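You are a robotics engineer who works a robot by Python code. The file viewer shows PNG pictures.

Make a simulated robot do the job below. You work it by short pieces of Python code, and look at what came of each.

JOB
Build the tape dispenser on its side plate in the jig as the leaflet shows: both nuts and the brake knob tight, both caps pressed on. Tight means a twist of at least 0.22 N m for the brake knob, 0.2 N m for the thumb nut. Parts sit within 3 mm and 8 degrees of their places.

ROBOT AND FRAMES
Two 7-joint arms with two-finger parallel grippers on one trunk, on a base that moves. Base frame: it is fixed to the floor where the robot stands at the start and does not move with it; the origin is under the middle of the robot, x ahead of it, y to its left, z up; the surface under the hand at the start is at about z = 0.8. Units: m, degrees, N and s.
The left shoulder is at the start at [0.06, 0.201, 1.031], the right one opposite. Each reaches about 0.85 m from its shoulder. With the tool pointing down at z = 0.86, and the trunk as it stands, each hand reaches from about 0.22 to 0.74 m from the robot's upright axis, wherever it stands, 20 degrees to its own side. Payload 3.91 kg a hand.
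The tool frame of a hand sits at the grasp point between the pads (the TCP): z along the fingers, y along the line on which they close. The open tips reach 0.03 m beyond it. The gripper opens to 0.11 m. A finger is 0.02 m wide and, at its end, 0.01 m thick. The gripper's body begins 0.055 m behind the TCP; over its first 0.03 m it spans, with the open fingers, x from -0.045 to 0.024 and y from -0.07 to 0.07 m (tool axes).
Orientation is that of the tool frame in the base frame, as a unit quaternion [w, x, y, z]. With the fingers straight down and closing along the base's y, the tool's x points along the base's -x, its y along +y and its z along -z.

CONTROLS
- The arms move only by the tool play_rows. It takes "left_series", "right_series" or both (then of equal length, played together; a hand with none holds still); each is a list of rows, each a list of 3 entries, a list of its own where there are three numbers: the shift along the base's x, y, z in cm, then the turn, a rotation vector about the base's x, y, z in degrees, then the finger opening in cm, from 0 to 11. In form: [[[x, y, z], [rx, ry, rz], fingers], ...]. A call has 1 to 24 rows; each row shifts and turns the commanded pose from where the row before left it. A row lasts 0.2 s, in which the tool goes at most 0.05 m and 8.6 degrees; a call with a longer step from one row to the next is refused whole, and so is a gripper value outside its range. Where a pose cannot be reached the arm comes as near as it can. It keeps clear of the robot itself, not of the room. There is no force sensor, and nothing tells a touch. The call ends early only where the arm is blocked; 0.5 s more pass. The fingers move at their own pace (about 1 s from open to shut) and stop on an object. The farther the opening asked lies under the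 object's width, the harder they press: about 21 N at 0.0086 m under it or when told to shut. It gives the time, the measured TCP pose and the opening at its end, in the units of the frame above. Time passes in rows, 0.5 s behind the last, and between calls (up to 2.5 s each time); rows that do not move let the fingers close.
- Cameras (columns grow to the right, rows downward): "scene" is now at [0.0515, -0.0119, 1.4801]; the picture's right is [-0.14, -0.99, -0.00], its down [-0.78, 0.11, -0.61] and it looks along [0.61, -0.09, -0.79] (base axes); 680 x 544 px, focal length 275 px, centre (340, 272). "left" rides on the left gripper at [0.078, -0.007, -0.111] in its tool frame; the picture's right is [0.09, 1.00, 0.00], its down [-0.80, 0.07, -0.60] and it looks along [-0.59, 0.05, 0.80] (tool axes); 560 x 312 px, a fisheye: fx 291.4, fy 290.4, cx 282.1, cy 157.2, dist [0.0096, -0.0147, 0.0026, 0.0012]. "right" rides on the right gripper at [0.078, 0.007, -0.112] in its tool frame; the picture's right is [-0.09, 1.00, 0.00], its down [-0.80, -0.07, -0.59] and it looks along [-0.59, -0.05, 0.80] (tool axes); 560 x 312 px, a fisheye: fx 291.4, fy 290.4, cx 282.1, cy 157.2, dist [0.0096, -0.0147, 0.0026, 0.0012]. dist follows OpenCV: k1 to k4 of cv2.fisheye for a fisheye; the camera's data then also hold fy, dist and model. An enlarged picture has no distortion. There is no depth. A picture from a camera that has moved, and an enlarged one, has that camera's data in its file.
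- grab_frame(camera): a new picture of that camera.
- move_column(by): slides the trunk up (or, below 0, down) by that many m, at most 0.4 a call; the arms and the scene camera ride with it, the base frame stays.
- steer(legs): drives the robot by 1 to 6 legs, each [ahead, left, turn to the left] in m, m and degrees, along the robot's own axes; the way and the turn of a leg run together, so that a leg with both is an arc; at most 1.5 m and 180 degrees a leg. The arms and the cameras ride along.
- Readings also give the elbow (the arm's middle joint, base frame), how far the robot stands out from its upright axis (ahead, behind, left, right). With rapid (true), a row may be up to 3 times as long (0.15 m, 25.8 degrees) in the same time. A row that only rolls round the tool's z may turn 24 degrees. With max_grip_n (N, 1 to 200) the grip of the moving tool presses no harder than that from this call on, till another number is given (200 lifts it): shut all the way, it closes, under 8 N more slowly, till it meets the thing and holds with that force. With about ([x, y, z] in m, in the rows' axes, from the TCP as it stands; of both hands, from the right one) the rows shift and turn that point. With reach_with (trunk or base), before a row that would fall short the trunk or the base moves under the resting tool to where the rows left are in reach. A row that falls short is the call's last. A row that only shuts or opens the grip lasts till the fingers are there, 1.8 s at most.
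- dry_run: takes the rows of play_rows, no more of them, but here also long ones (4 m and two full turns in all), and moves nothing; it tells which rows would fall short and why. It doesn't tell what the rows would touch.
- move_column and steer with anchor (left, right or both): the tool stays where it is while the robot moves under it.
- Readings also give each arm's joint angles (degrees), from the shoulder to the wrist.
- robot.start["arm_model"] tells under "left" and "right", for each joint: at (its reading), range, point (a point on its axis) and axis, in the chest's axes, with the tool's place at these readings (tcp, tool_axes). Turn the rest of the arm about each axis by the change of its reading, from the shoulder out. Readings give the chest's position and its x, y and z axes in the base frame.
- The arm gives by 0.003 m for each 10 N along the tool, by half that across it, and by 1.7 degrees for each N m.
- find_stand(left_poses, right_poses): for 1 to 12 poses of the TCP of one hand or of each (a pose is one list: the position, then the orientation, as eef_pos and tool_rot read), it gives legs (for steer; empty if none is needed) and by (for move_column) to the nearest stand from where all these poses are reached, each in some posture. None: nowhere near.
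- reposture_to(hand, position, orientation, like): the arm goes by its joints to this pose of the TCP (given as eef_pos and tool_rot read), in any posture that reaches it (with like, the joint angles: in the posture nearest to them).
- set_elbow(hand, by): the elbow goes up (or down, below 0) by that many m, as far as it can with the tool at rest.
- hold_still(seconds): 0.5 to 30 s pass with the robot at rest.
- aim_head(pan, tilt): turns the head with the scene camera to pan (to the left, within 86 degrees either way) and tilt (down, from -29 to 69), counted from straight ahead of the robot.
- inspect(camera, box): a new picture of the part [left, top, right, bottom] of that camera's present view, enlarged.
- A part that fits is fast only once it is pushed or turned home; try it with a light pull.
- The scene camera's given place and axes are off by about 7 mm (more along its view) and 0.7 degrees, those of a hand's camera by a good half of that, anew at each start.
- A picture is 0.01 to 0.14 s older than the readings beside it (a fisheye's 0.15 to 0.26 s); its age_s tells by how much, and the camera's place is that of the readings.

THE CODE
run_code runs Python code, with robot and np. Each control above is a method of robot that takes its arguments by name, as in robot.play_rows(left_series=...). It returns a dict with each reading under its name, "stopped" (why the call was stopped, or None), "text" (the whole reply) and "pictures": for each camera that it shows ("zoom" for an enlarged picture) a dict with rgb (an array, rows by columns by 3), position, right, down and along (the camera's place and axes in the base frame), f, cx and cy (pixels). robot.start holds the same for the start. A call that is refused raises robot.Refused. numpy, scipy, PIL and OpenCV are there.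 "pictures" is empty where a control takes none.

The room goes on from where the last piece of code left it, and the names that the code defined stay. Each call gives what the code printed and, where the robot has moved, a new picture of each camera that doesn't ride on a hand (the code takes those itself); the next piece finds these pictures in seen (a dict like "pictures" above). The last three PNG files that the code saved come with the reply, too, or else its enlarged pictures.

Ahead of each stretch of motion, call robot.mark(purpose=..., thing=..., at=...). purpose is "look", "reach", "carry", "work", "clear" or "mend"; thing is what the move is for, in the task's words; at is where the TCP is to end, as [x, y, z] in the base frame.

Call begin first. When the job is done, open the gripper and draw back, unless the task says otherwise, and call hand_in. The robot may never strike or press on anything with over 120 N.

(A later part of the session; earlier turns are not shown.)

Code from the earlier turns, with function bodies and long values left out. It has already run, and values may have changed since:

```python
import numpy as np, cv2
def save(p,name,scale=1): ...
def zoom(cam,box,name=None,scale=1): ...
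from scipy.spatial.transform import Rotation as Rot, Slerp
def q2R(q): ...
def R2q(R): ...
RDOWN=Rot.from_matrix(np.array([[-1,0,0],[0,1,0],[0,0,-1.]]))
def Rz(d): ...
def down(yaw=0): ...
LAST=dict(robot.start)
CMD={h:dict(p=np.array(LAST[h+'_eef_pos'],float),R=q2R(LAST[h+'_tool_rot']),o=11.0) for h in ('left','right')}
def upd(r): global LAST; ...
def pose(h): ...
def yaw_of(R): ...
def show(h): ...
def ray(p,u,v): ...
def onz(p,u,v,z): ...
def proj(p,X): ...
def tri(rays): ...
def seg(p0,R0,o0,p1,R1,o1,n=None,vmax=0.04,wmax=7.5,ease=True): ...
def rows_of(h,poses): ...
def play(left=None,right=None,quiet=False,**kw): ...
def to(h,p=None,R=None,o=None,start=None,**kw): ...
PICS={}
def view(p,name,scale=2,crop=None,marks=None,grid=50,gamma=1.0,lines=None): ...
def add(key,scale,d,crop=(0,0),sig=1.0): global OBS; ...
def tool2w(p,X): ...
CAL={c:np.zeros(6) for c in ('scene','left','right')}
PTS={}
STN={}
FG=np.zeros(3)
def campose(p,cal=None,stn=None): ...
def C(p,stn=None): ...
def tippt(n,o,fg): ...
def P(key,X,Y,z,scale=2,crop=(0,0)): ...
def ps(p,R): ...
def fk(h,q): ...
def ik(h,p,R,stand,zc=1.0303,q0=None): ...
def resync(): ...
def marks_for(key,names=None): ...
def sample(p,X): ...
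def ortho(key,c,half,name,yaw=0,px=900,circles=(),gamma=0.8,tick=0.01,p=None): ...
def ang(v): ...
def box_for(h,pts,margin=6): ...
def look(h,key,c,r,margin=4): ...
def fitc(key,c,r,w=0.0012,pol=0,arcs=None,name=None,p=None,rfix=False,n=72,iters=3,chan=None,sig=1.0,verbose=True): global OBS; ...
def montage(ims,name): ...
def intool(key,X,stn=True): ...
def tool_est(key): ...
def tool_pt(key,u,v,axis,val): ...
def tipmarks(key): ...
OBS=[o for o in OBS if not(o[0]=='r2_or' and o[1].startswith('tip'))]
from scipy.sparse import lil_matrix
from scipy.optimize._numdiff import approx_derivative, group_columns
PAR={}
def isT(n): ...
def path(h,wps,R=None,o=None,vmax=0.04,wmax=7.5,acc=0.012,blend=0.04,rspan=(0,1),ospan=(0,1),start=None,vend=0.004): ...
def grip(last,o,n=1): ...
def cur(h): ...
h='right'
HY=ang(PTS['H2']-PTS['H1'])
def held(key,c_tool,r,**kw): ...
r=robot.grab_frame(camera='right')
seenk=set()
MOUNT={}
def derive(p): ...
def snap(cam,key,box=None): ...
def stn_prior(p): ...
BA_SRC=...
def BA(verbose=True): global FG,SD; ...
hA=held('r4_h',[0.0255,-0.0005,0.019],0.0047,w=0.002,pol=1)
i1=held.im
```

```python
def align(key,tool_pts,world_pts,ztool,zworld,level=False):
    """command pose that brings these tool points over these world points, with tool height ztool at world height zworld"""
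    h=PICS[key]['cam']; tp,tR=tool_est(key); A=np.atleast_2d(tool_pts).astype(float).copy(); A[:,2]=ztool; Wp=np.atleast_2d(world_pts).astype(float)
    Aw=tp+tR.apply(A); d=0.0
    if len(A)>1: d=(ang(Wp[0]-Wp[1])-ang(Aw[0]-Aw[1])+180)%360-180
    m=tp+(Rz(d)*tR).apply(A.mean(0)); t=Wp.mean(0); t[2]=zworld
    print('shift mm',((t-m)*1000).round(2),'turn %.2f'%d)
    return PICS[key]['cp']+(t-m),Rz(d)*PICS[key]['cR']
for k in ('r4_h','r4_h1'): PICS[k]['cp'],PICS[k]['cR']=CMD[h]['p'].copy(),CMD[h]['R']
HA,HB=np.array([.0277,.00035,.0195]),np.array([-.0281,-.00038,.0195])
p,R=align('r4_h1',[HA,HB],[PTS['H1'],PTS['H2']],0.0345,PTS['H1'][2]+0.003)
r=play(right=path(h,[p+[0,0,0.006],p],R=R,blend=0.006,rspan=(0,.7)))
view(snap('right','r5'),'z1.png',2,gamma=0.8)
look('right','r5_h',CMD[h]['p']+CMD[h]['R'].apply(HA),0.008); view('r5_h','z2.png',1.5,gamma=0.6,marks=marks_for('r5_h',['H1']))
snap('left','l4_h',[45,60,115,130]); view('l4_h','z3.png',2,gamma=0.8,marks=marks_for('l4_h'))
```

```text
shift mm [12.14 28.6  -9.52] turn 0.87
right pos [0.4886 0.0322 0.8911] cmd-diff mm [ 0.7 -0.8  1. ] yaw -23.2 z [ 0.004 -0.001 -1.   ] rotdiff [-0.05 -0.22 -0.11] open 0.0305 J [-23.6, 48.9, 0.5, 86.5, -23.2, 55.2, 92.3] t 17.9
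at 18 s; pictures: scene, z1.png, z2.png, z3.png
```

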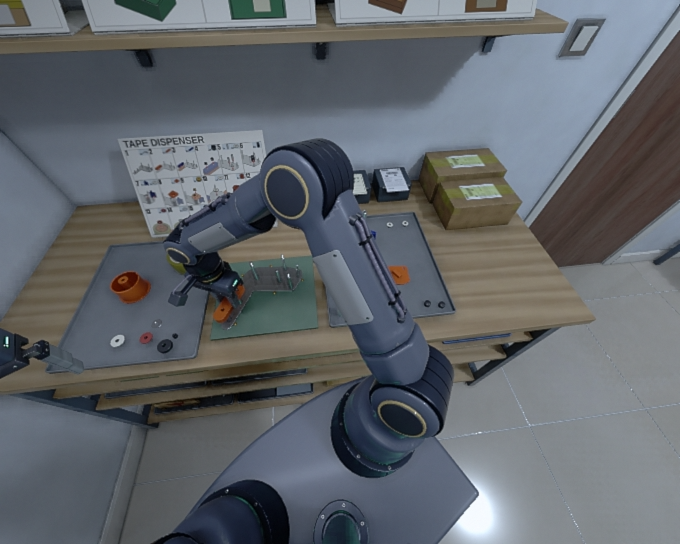

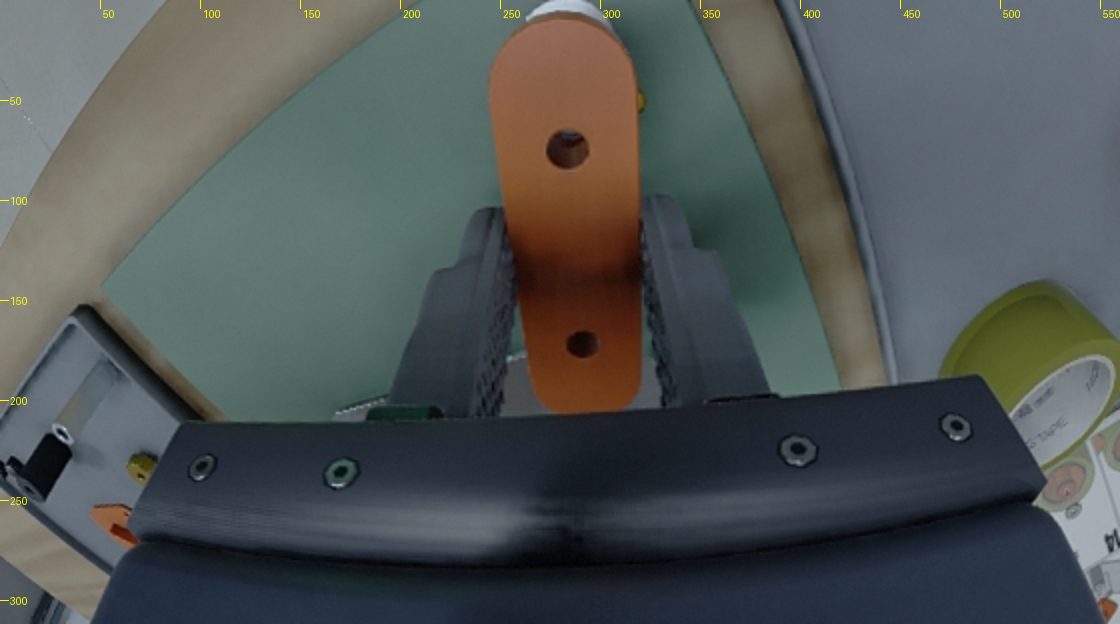

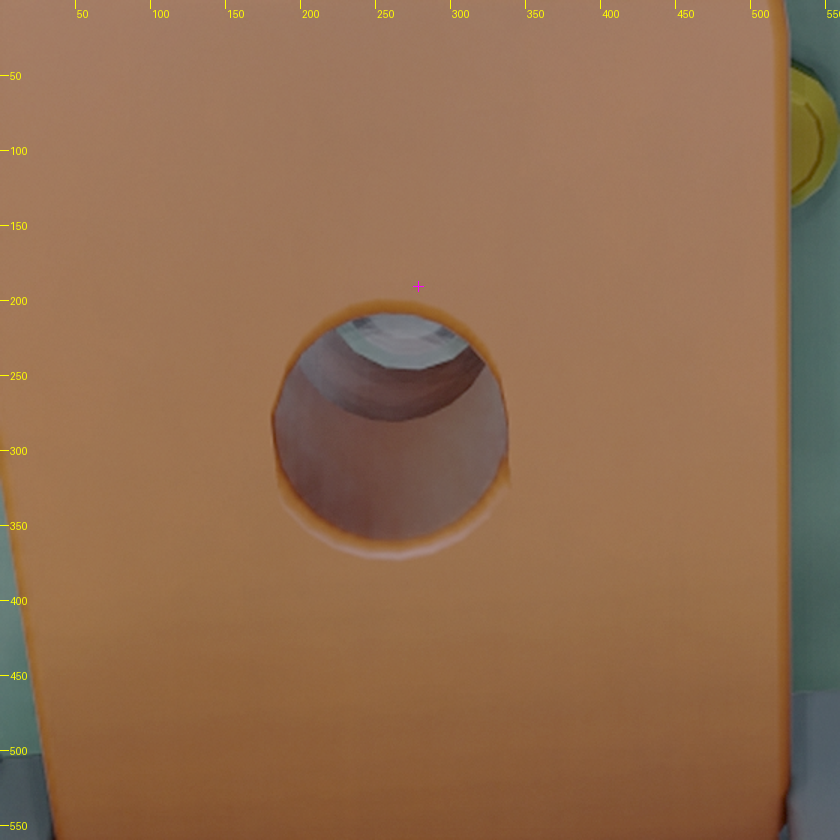

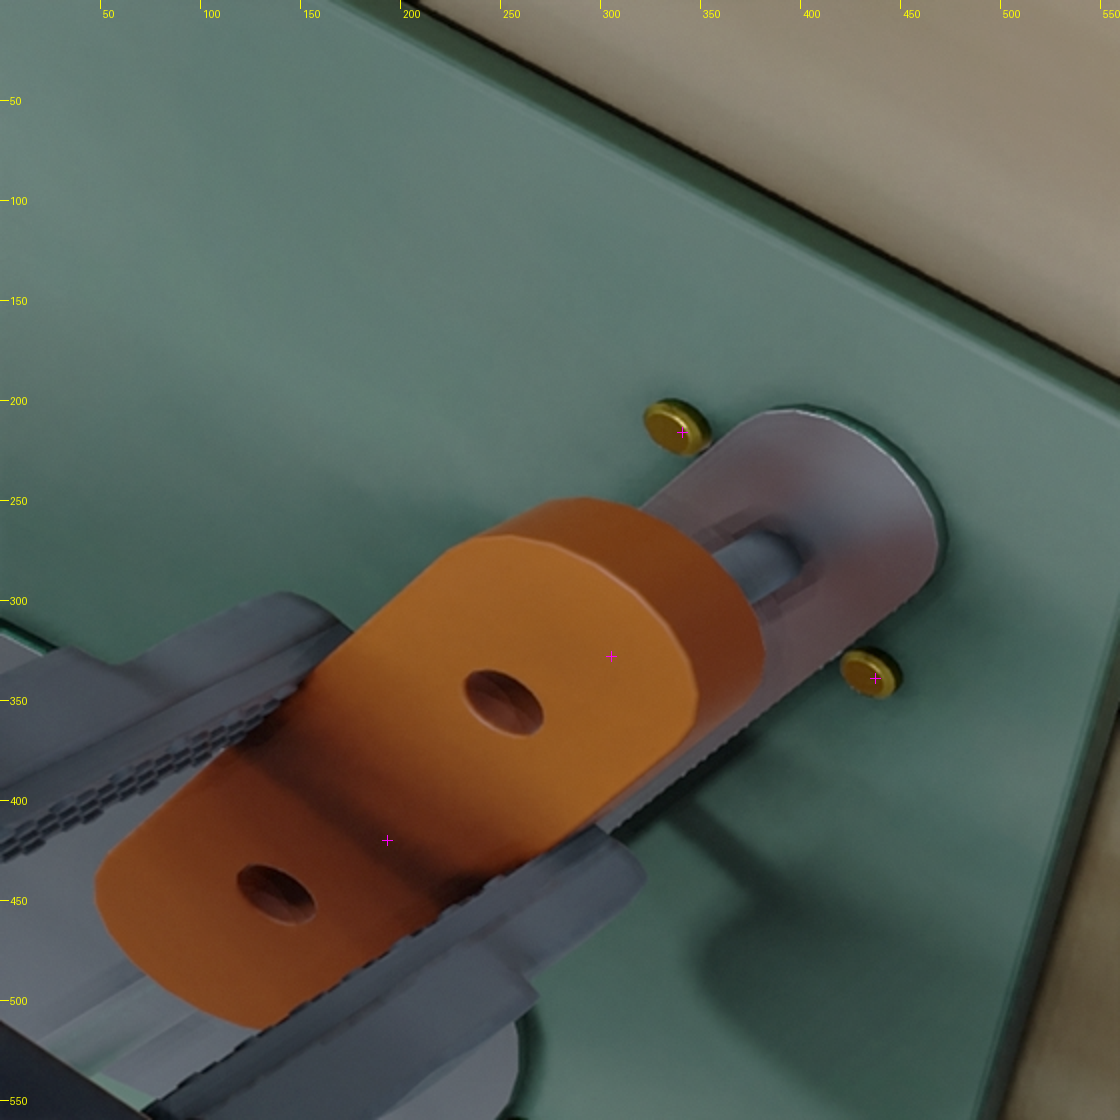

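```python
zt=intool('r5_h',PTS['H1'])[2]; print('post top in tool z',zt)
held('r5_h',[0.0277,0.0007,zt+0.0013],0.004,w=0.0012,arcs=[(145,215)],rfix=True,pol=-1); i1=held.im
held('r5_h',[0.0277,0.0003,0.0335],0.0047,w=0.001,arcs=[(140,220)],rfix=True); i2=held.im
held('r5_h',[0.0277,0.0003,0.0195],0.0047,w=0.001,pol=1); montage([i1,i2,held.im],'z1.png')
add('l4_h',2,dict(b1=(868,673),b2=(674,428)),sig=1.0); BA(False)
zz=tool_est('r5_h')[0][2]-0.0195
a=fitc('l4_h',P('l4_h',504,703,zz),0.0047,pol=1); b=fitc('l4_h',P('l4_h',276,894,zz),0.0047,pol=1)
print(down(HY).inv().apply(a[0]-PTS['H1'])*1000,down(HY).inv().apply(b[0]-PTS['H2'])*1000)
```

```text
post top in tool z 0.03871333650612458
held [26.79  0.99 40.01] d 8.00
held [27.49  0.26 33.5 ] d 9.40
held [27.62  0.45 19.5 ] d 9.91
rms 0.3 big []
right rot deg [ 0.25 -0.62 -0.19] t mm [-1.5  0.1 10.7] sd [0.11 0.06 0.04] [0.1 0.4 0.6]
fit l4_h [0.46132 0.04425 0.87246] d 9.15 mad 0.031 n 72
fit l4_h [0.51244 0.02169 0.87246] d 9.08 mad 0.084 n 72
[  1.06847756  -0.48964895 -19.26854059] [  1.04536347  -0.43465962 -19.1547701 ]
at 18 s; pictures: z1.png
```

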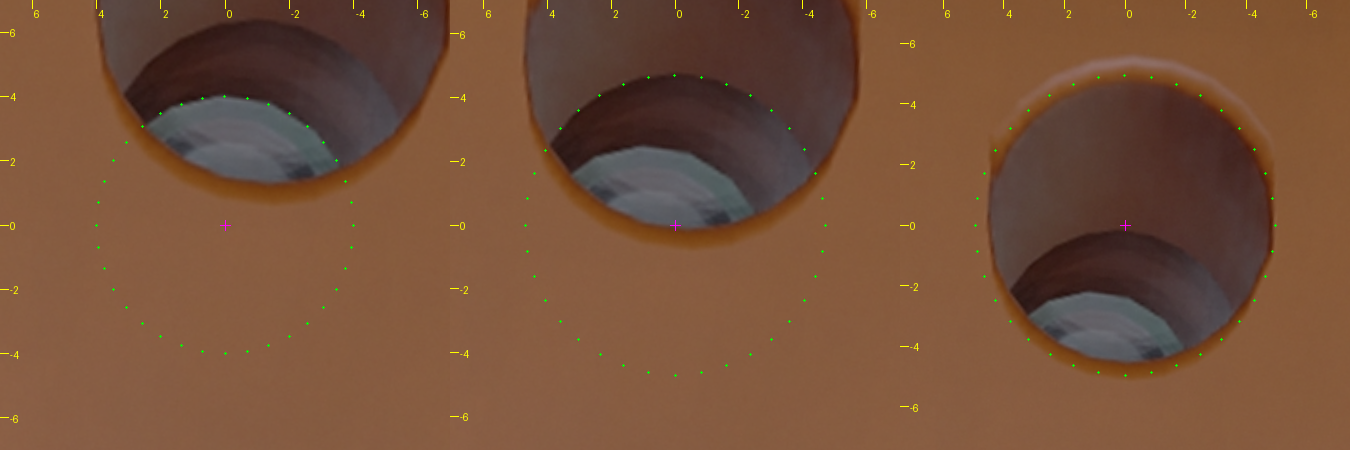

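```python
def ztouch(key,X,Y,xy,scale=2):
    o,d=ray(C(key),(X+.5)/scale,(Y+.5)/scale); t=(np.array(xy[:2])-o[:2])@d[:2]/(d[:2]@d[:2]); return o+t*d
add('r1_jig',2,dict(K1=(570,608))); add('s_jig',2,dict(K1=(521,561),K2=(400,519))); add('l1_jig',2,dict(K1=(811,661),K2=(903,702))); add('l3_h',2,dict(K2=(394,941)),sig=1.5)
BA(['K1','K2'])
ZP=(PTS['K1'][2]+PTS['K2'][2])/2
bot=tool_est('r5_h')[0][2]-0.0345; print('plate top',ZP,'part bottom',bot)
p1=CMD[h]['p']+CMD[h]['R'].apply([-0.0006,0.0006,0.002]); p2=p1.copy(); p2[2]=CMD[h]['p'][2]-(bot-ZP)+0.0003
r=play(right=path(h,[p1,p2],vmax=0.008,acc=0.002,blend=0.002,vend=0.002))
view(snap('right','r6'),'z1.png',2,gamma=0.8)
snap('left','l5_h',[50,55,120,125]); view('l5_h','z2.png',2,gamma=0.8)
```

```text
rms 0.3 big []
right rot deg [ 0.25 -0.62 -0.19] t mm [-1.5  0.1 10.7] sd [0.11 0.06 0.03] [0.1 0.4 0.6]
K1 [ 0.5501 -0.0108  0.8148] [0.7 0.4 1.1]
K2 [0.5656 0.0152 0.8144] [0.9 0.5 1.2]
plate top 0.8146350671849503 part bottom 0.8574624839823357
right pos [0.4892 0.0332 0.8502] cmd-diff mm [ 0.5 -0.1  2.6] yaw -23.1 z [-0.002  0.    -1.   ] rotdiff [ 0.02  0.11 -0.  ] open 0.0305 J [-21.9, 53.3, 0.7, 87.2, -25.3, 50.1, 93.7] t 19.9
at 20 s; pictures: scene, z1.png, z2.png
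```

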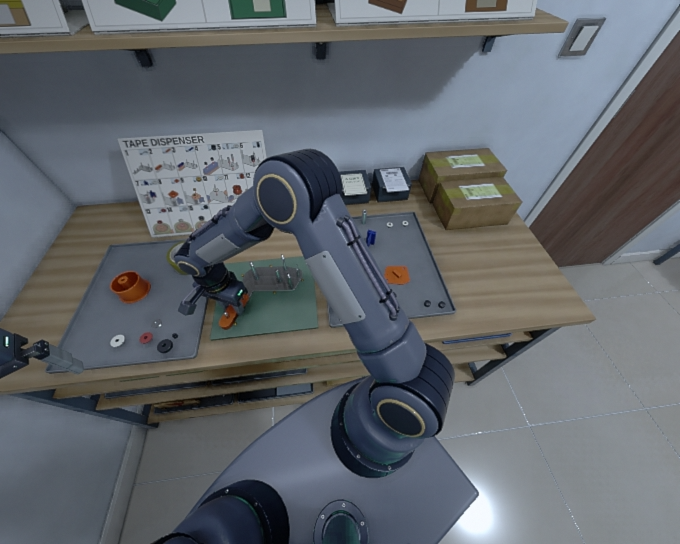

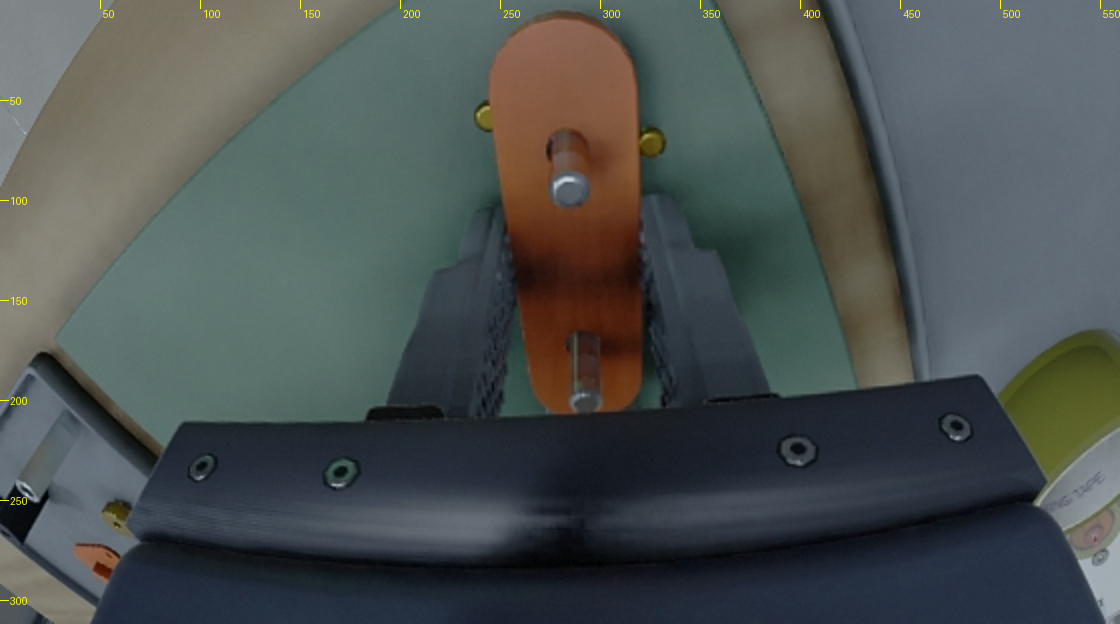

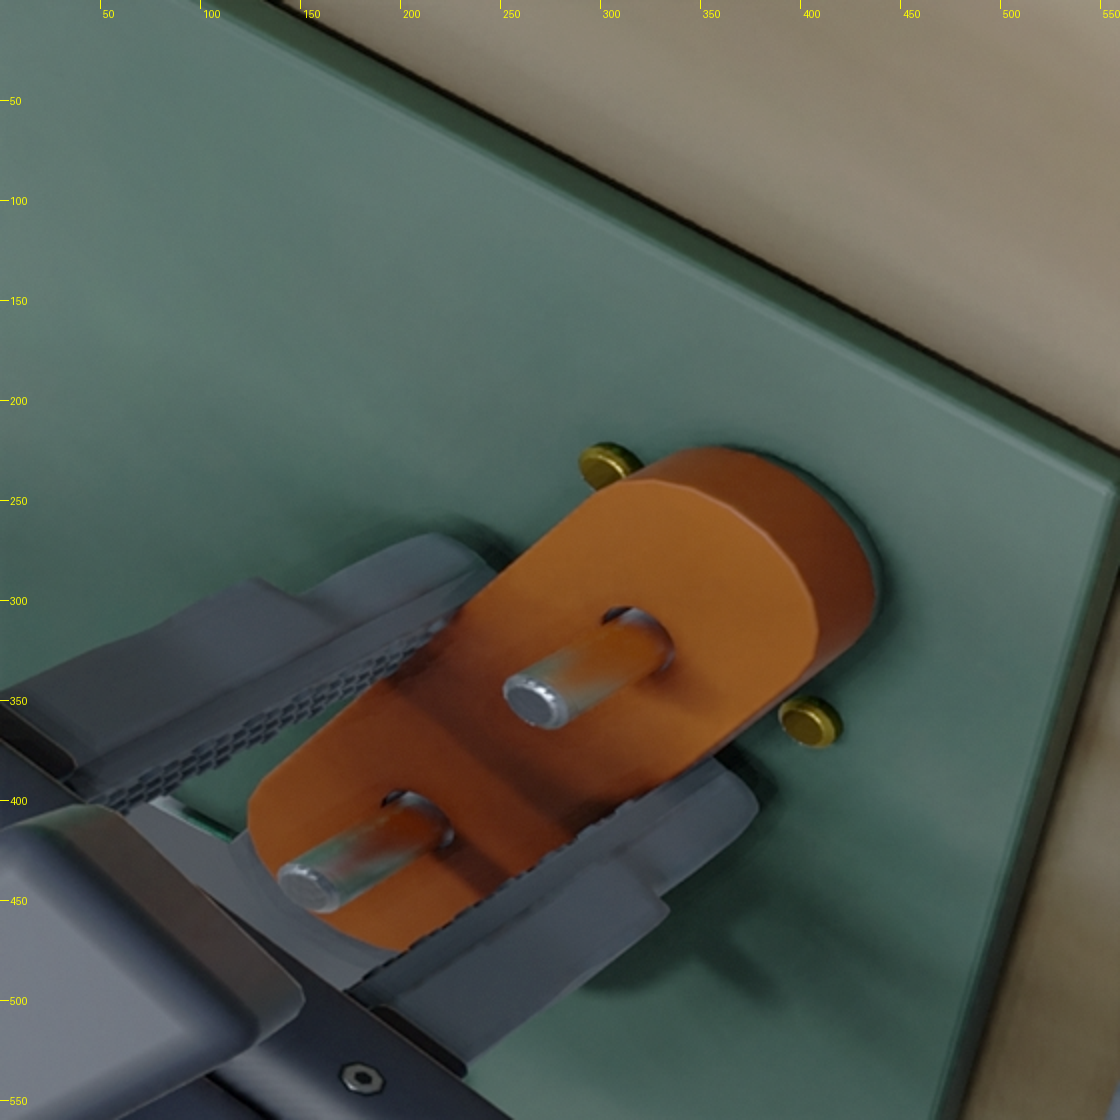

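```python
look('right','r6_a',[PTS['H1'],PTS['b1'],PTS['b2']],0.005); look('right','r6_b',PTS['H2'],0.005)
a=fitc('r6_a',P('r6',569,189,PTS['H1'][2]),0.0027,w=0.0007,name='H1'); b=fitc('r6_a',P('r6',652,142,PTS['b1'][2]),0.0028,w=0.0007,pol=-1,name='b1')
c=fitc('r6_b',P('r6',585,402,PTS['H2'][2]),0.0027,w=0.0007,name='H2')
montage([ortho('r6_a',a[0],0.007,None,px=400,circles=[a,(a[0],.004)],tick=.002),ortho('r6_a',b[0],0.007,None,px=400,circles=[b],tick=.002),ortho('r6_b',c[0],0.007,None,px=400,circles=[c,(c[0],.004)],tick=.002)],'z1.png')
BA(['H1','H2','b1']); print(tool_est('r6_a')[0],CMD[h]['p'])
bc=(PTS['BL1']+PTS['BL2'])/2; by=ang(PTS['BL2']-PTS['BL1'])
robot.mark(purpose='clear',thing='orange grip half',at=[0.489,0.033,0.93])
r=play(right=grip(cur(h),4.6),quiet=True)
robot.mark(purpose='reach',thing='blue grip half',at=[bc[0],bc[1],0.838])
p0=CMD[h]['p']
r=play(right=path(h,[[p0[0],p0[1],0.945],[bc[0]-0.02,bc[1]+0.03,0.945],[bc[0],bc[1],0.87]],R=down(by),rspan=(0.15,0.85),blend=0.06))
view(snap('right','r7'),'z2.png',2,gamma=0.8)
look('right','r7_bl',[PTS['BL1'],PTS['BL2']],0.012)
a=fitc('r7_bl',PTS['BL1'],0.0047,w=0.003,pol=1,name='BL1'); b=fitc('r7_bl',PTS['BL2'],0.0047,w=0.003,pol=1,name='BL2')
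view('r7_bl','z3.png',1.5,gamma=0.7,marks=[proj(C('r7_bl'),a[0])-.5,proj(C('r7_bl'),b[0])-.5])
```

```text
fit H1 [0.46363 0.04331 0.85316] d 5.45 mad 0.071 n 71
fit b1 [0.47744 0.05919 0.81389] d 5.70 mad 0.052 n 71
fit H2 [0.51461 0.02062 0.85325] d 5.91 mad 0.033 n 70
rms 0.31 big []
right rot deg [ 0.15 -0.62 -0.18] t mm [-1.5 -0.1 10.6] sd [0.1  0.06 0.03] [0.1 0.4 0.6]
H1 [0.4628 0.0443 0.8537] [0.4 0.2 0.8]
H2 [0.5137 0.0217 0.8537] [0.5 0.3 0.8]
b1 [0.4769 0.0599 0.814 ] [0.4 0.3 0.9]
[0.48860577 0.03243029 0.84925362] [0.48873231 0.0332786  0.84755538]
right pos [ 0.7153 -0.2887  0.8716] cmd-diff mm [-0.  -1.3  1.6] yaw 14.5 z [ 0.004  0.001 -1.   ] rotdiff [ 0.03 -0.23 -0.11] open 0.0463 J [23.6, 41.3, 4.0, 75.0, -25.2, 58.6, 7.0] t 24.4
fit BL1 [ 0.68907 -0.29401  0.82001] d 9.44 mad 0.037 n 72
fit BL2 [ 0.74257 -0.2801   0.82031] d 9.52 mad 0.069 n 72
at 24 s; pictures: scene, z1.png, z2.png, z3.png
```

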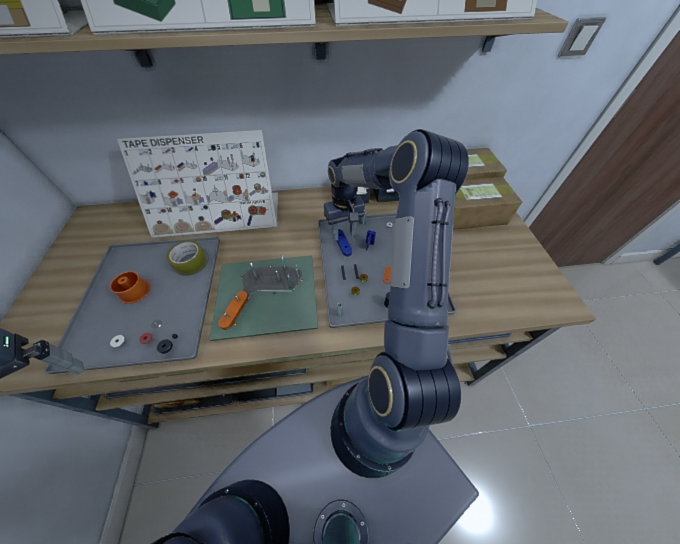

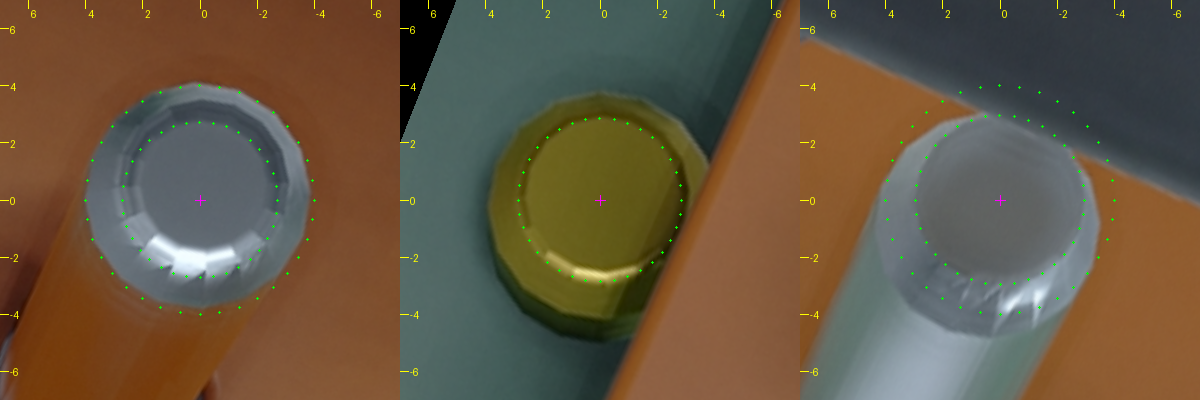

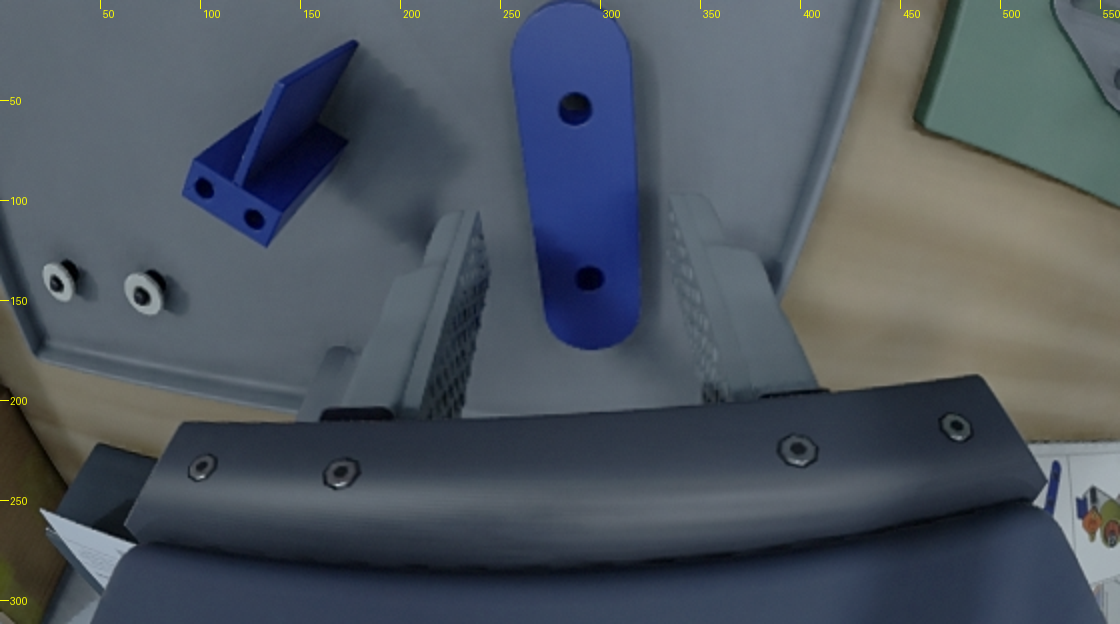

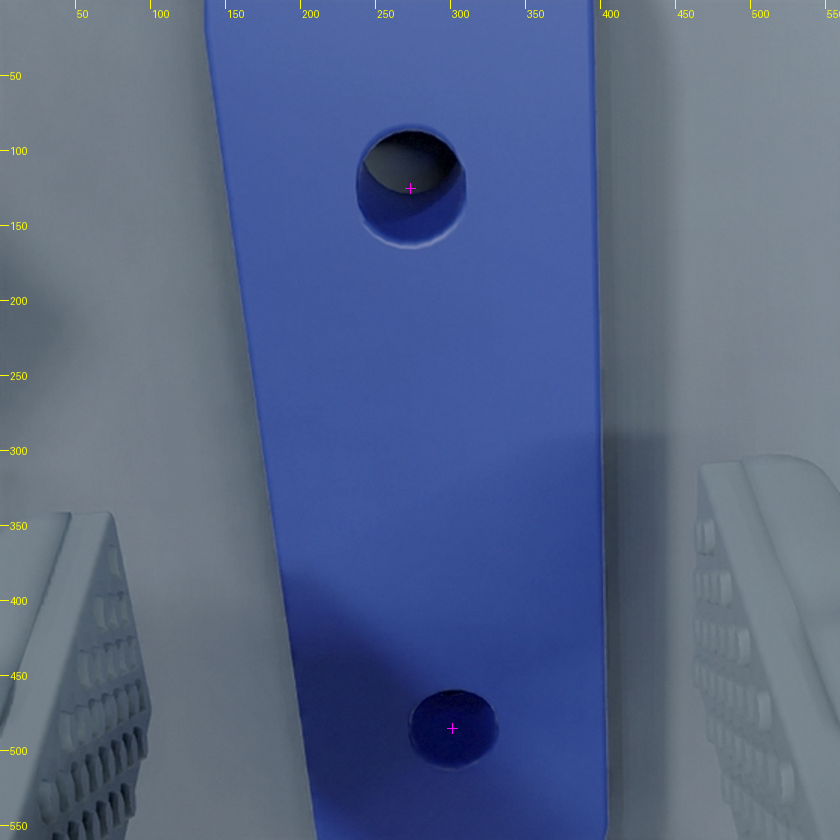

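```python
snap('right','r7_bd',[80,10,185,130]); view('r7_bd','z1.png',2,gamma=0.6,marks=marks_for('r7_bd',['BD1','BD2']))
a=fitc('r7_bd',P('r7',254,218,PTS['BD1'][2]),0.0033,w=0.0015,pol=1,name='BD1'); b=fitc('r7_bd',P('r7',204,188,PTS['BD1'][2]),0.0033,w=0.0015,pol=1,name='BD2')
snap('right','r7_w',[15,120,95,165]); view('r7_w','z2.png',1.5,gamma=0.7,marks=marks_for('r7_w',['W1','W2']))
BA(['BL1','BL2','BD1','BD2'])
print(intool('r7_bl',PTS['BL1']).round(4),intool('r7_bl',PTS['BL2']).round(4),tool_est('r7_bl')[0]-CMD[h]['p'])
p,R=align('r7_bl',[[.028,0,0],[-.028,0,0]],[PTS['BL1'],PTS['BL2']],0.0195,(PTS['BL1'][2]+PTS['BL2'][2])/2)
seq=path(h,[p],R=R,o=4.3); seq+=grip(seq[-1],0)
r=play(right=seq)
look('right','r8_bl',[PTS['BL1'],PTS['BL2']],0.012)
hA=held('r8_bl',[0.028,0,0.0195],0.0047,w=0.003,pol=1); i1=held.im; hB=held('r8_bl',[-0.028,0,0.0195],0.0047,w=0.003,pol=1); print('spacing',np.linalg.norm(hA[0]-hB[0])); montage([i1,held.im],'z3.png')
```

```text
fit BD1 [ 0.7143  -0.37011  0.85767] d 5.86 mad 0.016 n 72
fit BD2 [ 0.70687 -0.38417  0.85767] d 5.86 mad 0.016 n 72
rms 0.31 big []
right rot deg [ 0.15 -0.61 -0.19] t mm [-1.5 -0.1 10.4] sd [0.09 0.06 0.03] [0.1 0.3 0.6]
BL1 [ 0.6886 -0.2942  0.8202] [0.5 0.3 0.9]
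BL2 [ 0.7421 -0.2803  0.8204] [0.6 0.4 0.9]
BD1 [ 0.7139 -0.3705  0.8576] [0.7 0.6 1.1]
BD2 [ 0.7067 -0.385   0.857 ] [0.6 0.7 1. ]
[0.0273 0.0022 0.0516] [-0.028   0.0022  0.0516] [ 6.52692421e-05 -2.02008164e-03  1.88121220e-03]
shift mm [ -0.12   2.2  -32.1 ] turn -0.05
right pos [ 0.7155 -0.2857  0.8391] cmd-diff mm [ 0.3 -0.5  1.2] yaw 14.6 z [-0.002 -0.002 -1.   ] rotdiff [-0.13  0.1   0.06] open 0.0303 J [24.8, 44.9, 4.8, 74.9, -26.9, 55.7, 8.3] t 26.4
held [28.89  0.2  19.5 ] d 9.45
held [-26.5   -0.19  19.5 ] d 9.45
spacing 0.05539793920432419
at 26 s; pictures: scene, z1.png, z2.png, z3.png
```

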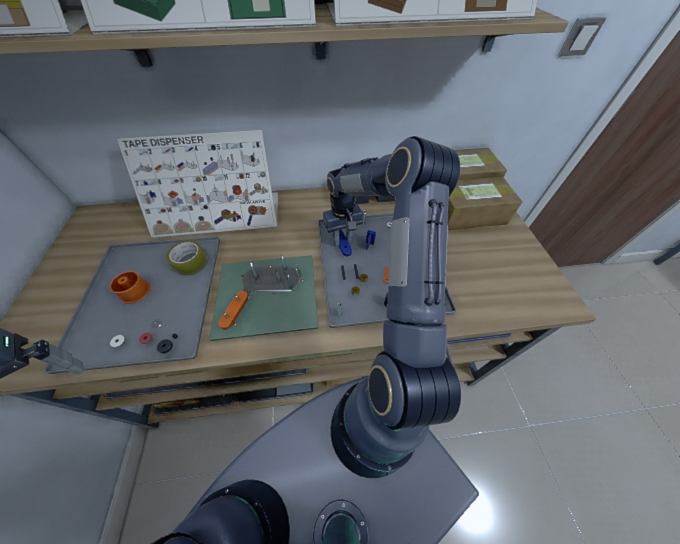

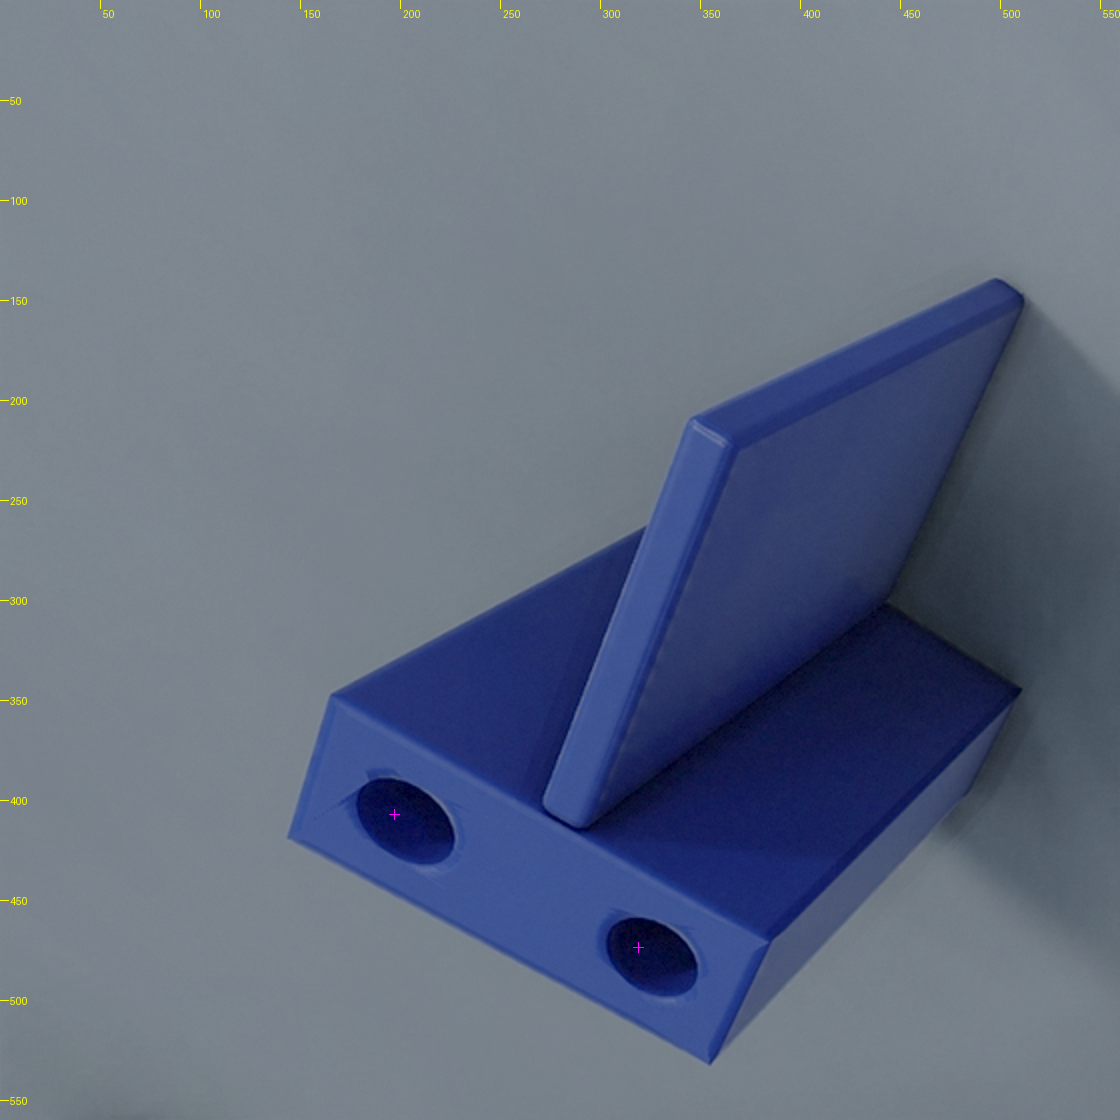

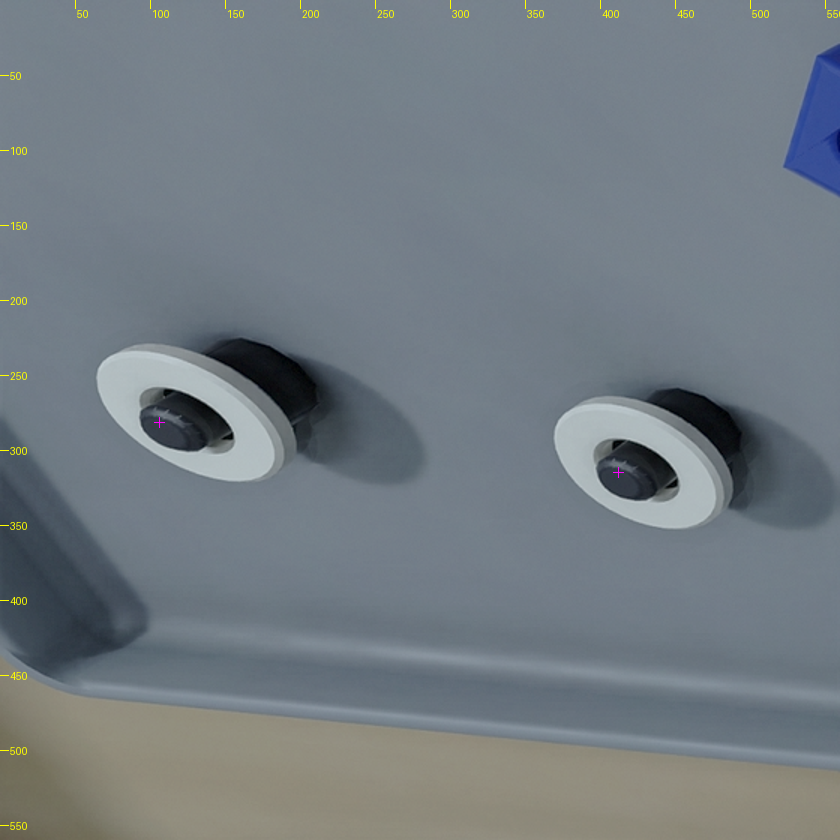

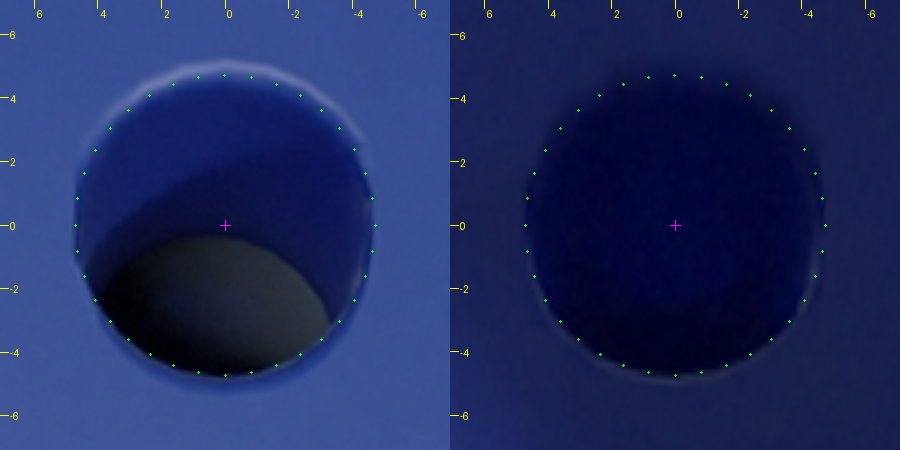

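```python
add('r7_w',1.5,dict(W1=(624,481),W2=(169,429)),sig=2)
OFF={'right':np.array([0,-0.001,0.0016]),'left':np.zeros(3)}
def goal(h,tool_pts,world_pts,ztool,zworld,yaw=None):
    A=np.atleast_2d(tool_pts).astype(float).copy(); A[:,2]=ztool; Wp=np.atleast_2d(world_pts).astype(float)
    if len(A)>1:
        a=RDOWN.apply(A); yaw=(ang(Wp[0]-Wp[1])-ang(a[0]-a[1])+180)%360-180
    R=down(yaw); t=Wp.mean(0); t[2]=zworld
    return t-R.apply(A.mean(0))-OFF[h],R
HA,HB=np.array([.0287,.0002,.0199]),np.array([-.0269,-.0002,.0199])
p,R=goal(h,[HA,HB],[PTS['H1'],PTS['H2']],0.035,PTS['H1'][2]+0.003); print(p,yaw_of(R))
robot.mark(purpose='carry',thing='blue grip half',at=[p[0],p[1],0.864])
p0=CMD[h]['p']
r=play(right=path(h,[[p0[0],p0[1],0.95],[p[0],p[1],0.95],p],R=R,rspan=(0.15,0.85),blend=0.06,vend=0.002))
look('right','r9_h',CMD[h]['p']+CMD[h]['R'].apply(HA),0.008); view('r9_h','z2.png',1.5,gamma=0.6,marks=marks_for('r9_h',['H1']))
zt=intool('r9_h',PTS['H1'])[2]; print('post top in tool z',zt, intool('r9_h',PTS['H1']))
held('r9_h',[0.028,0.0003,zt+0.0013],0.004,w=0.0014,arcs=[(145,215)],rfix=True,pol=-1); i1=held.im
held('r9_h',[0.0287,0.0002,0.0339],0.0047,w=0.001,arcs=[(140,220)],rfix=True); montage([i1,held.im],'z1.png')
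snap('left','l6_h',[45,60,115,130]); view('l6_h','z3.png',2,gamma=0.7,marks=marks_for('l6_h'))
```

```text
[0.48897164 0.03369108 0.89034362] -23.522070171679275
right pos [0.4888 0.0342 0.8932] cmd-diff mm [-0.2  0.5  2.9] yaw -23.3 z [-0.002  0.    -1.   ] rotdiff [0.02 0.11 0.21] open 0.0303 J [-22.6, 49.0, 2.1, 86.1, -24.3, 55.7, 93.0] t 30.6
post top in tool z 0.03794930054122223 [ 0.02769435 -0.00071689  0.0379493 ]
held [28.11 -0.55 39.25] d 8.00
held [28.97  0.22 33.9 ] d 9.40
at 31 s; pictures: scene, z2.png, z1.png, z3.png
```

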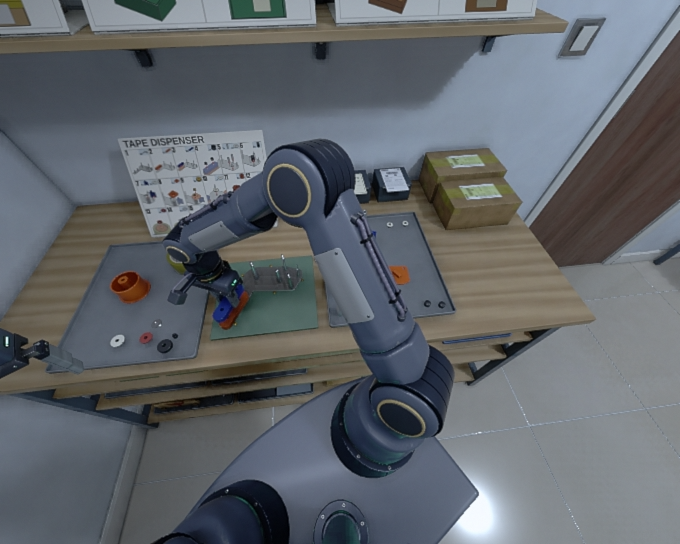

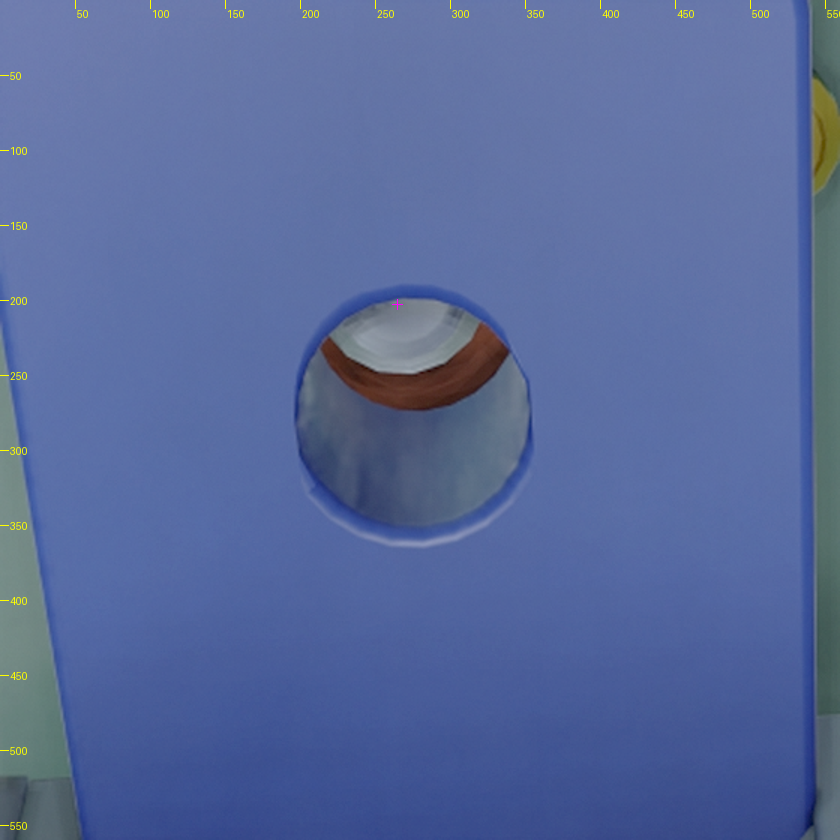

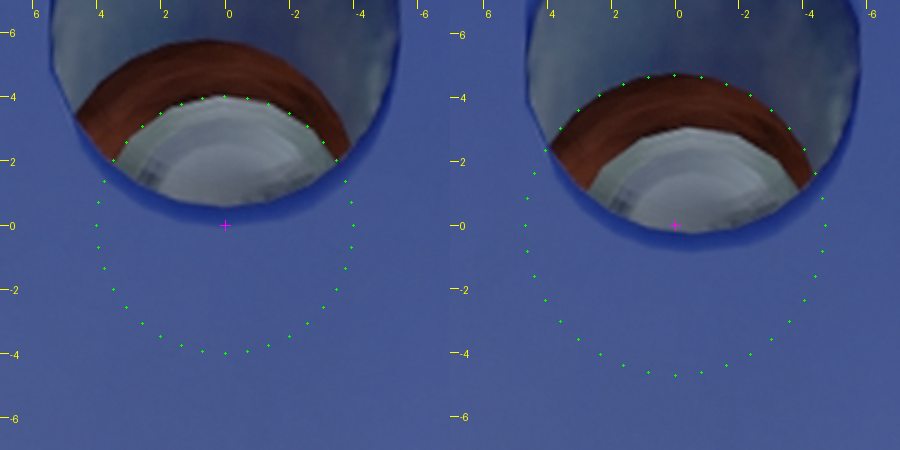

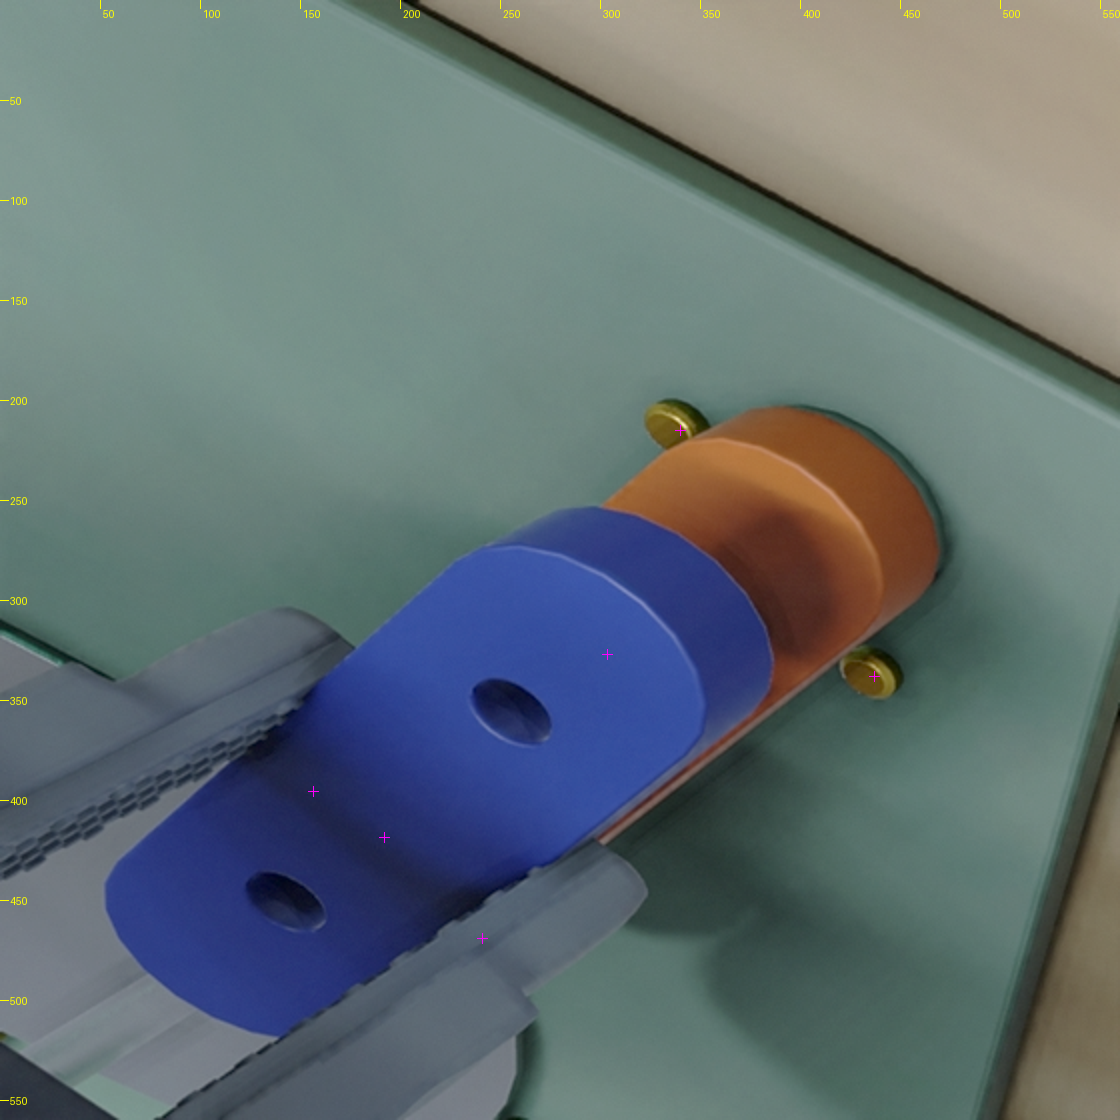

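```python
p1=CMD[h]['p']+CMD[h]['R'].apply([-0.0006,-0.0006,0.0015]); p2=p1.copy(); p2[2]=0.8632
r=play(right=path(h,[p1,p2],vmax=0.008,acc=0.002,blend=0.002,vend=0.002))
view(snap('right','r10'),'z1.png',2,gamma=0.8)
snap('left','l7_h',[50,55,120,125]); view('l7_h','z2.png',1.5,gamma=0.7)
snap('scene','s3_caps',[410,280,460,320]); view('s3_caps','z3.png',1.5,gamma=0.6,marks=marks_for('s3_caps',['CA1','CA2']))
```

```text
right pos [0.4896 0.0318 0.866 ] cmd-diff mm [ 0.3 -1.1  2.8] yaw -23.3 z [-0.002  0.    -1.   ] rotdiff [0.02 0.11 0.21] open 0.0303 J [-21.9, 51.5, 1.2, 87.1, -24.8, 52.0, 93.2] t 32.1
at 32 s; pictures: scene, z1.png, z2.png, z3.png
```

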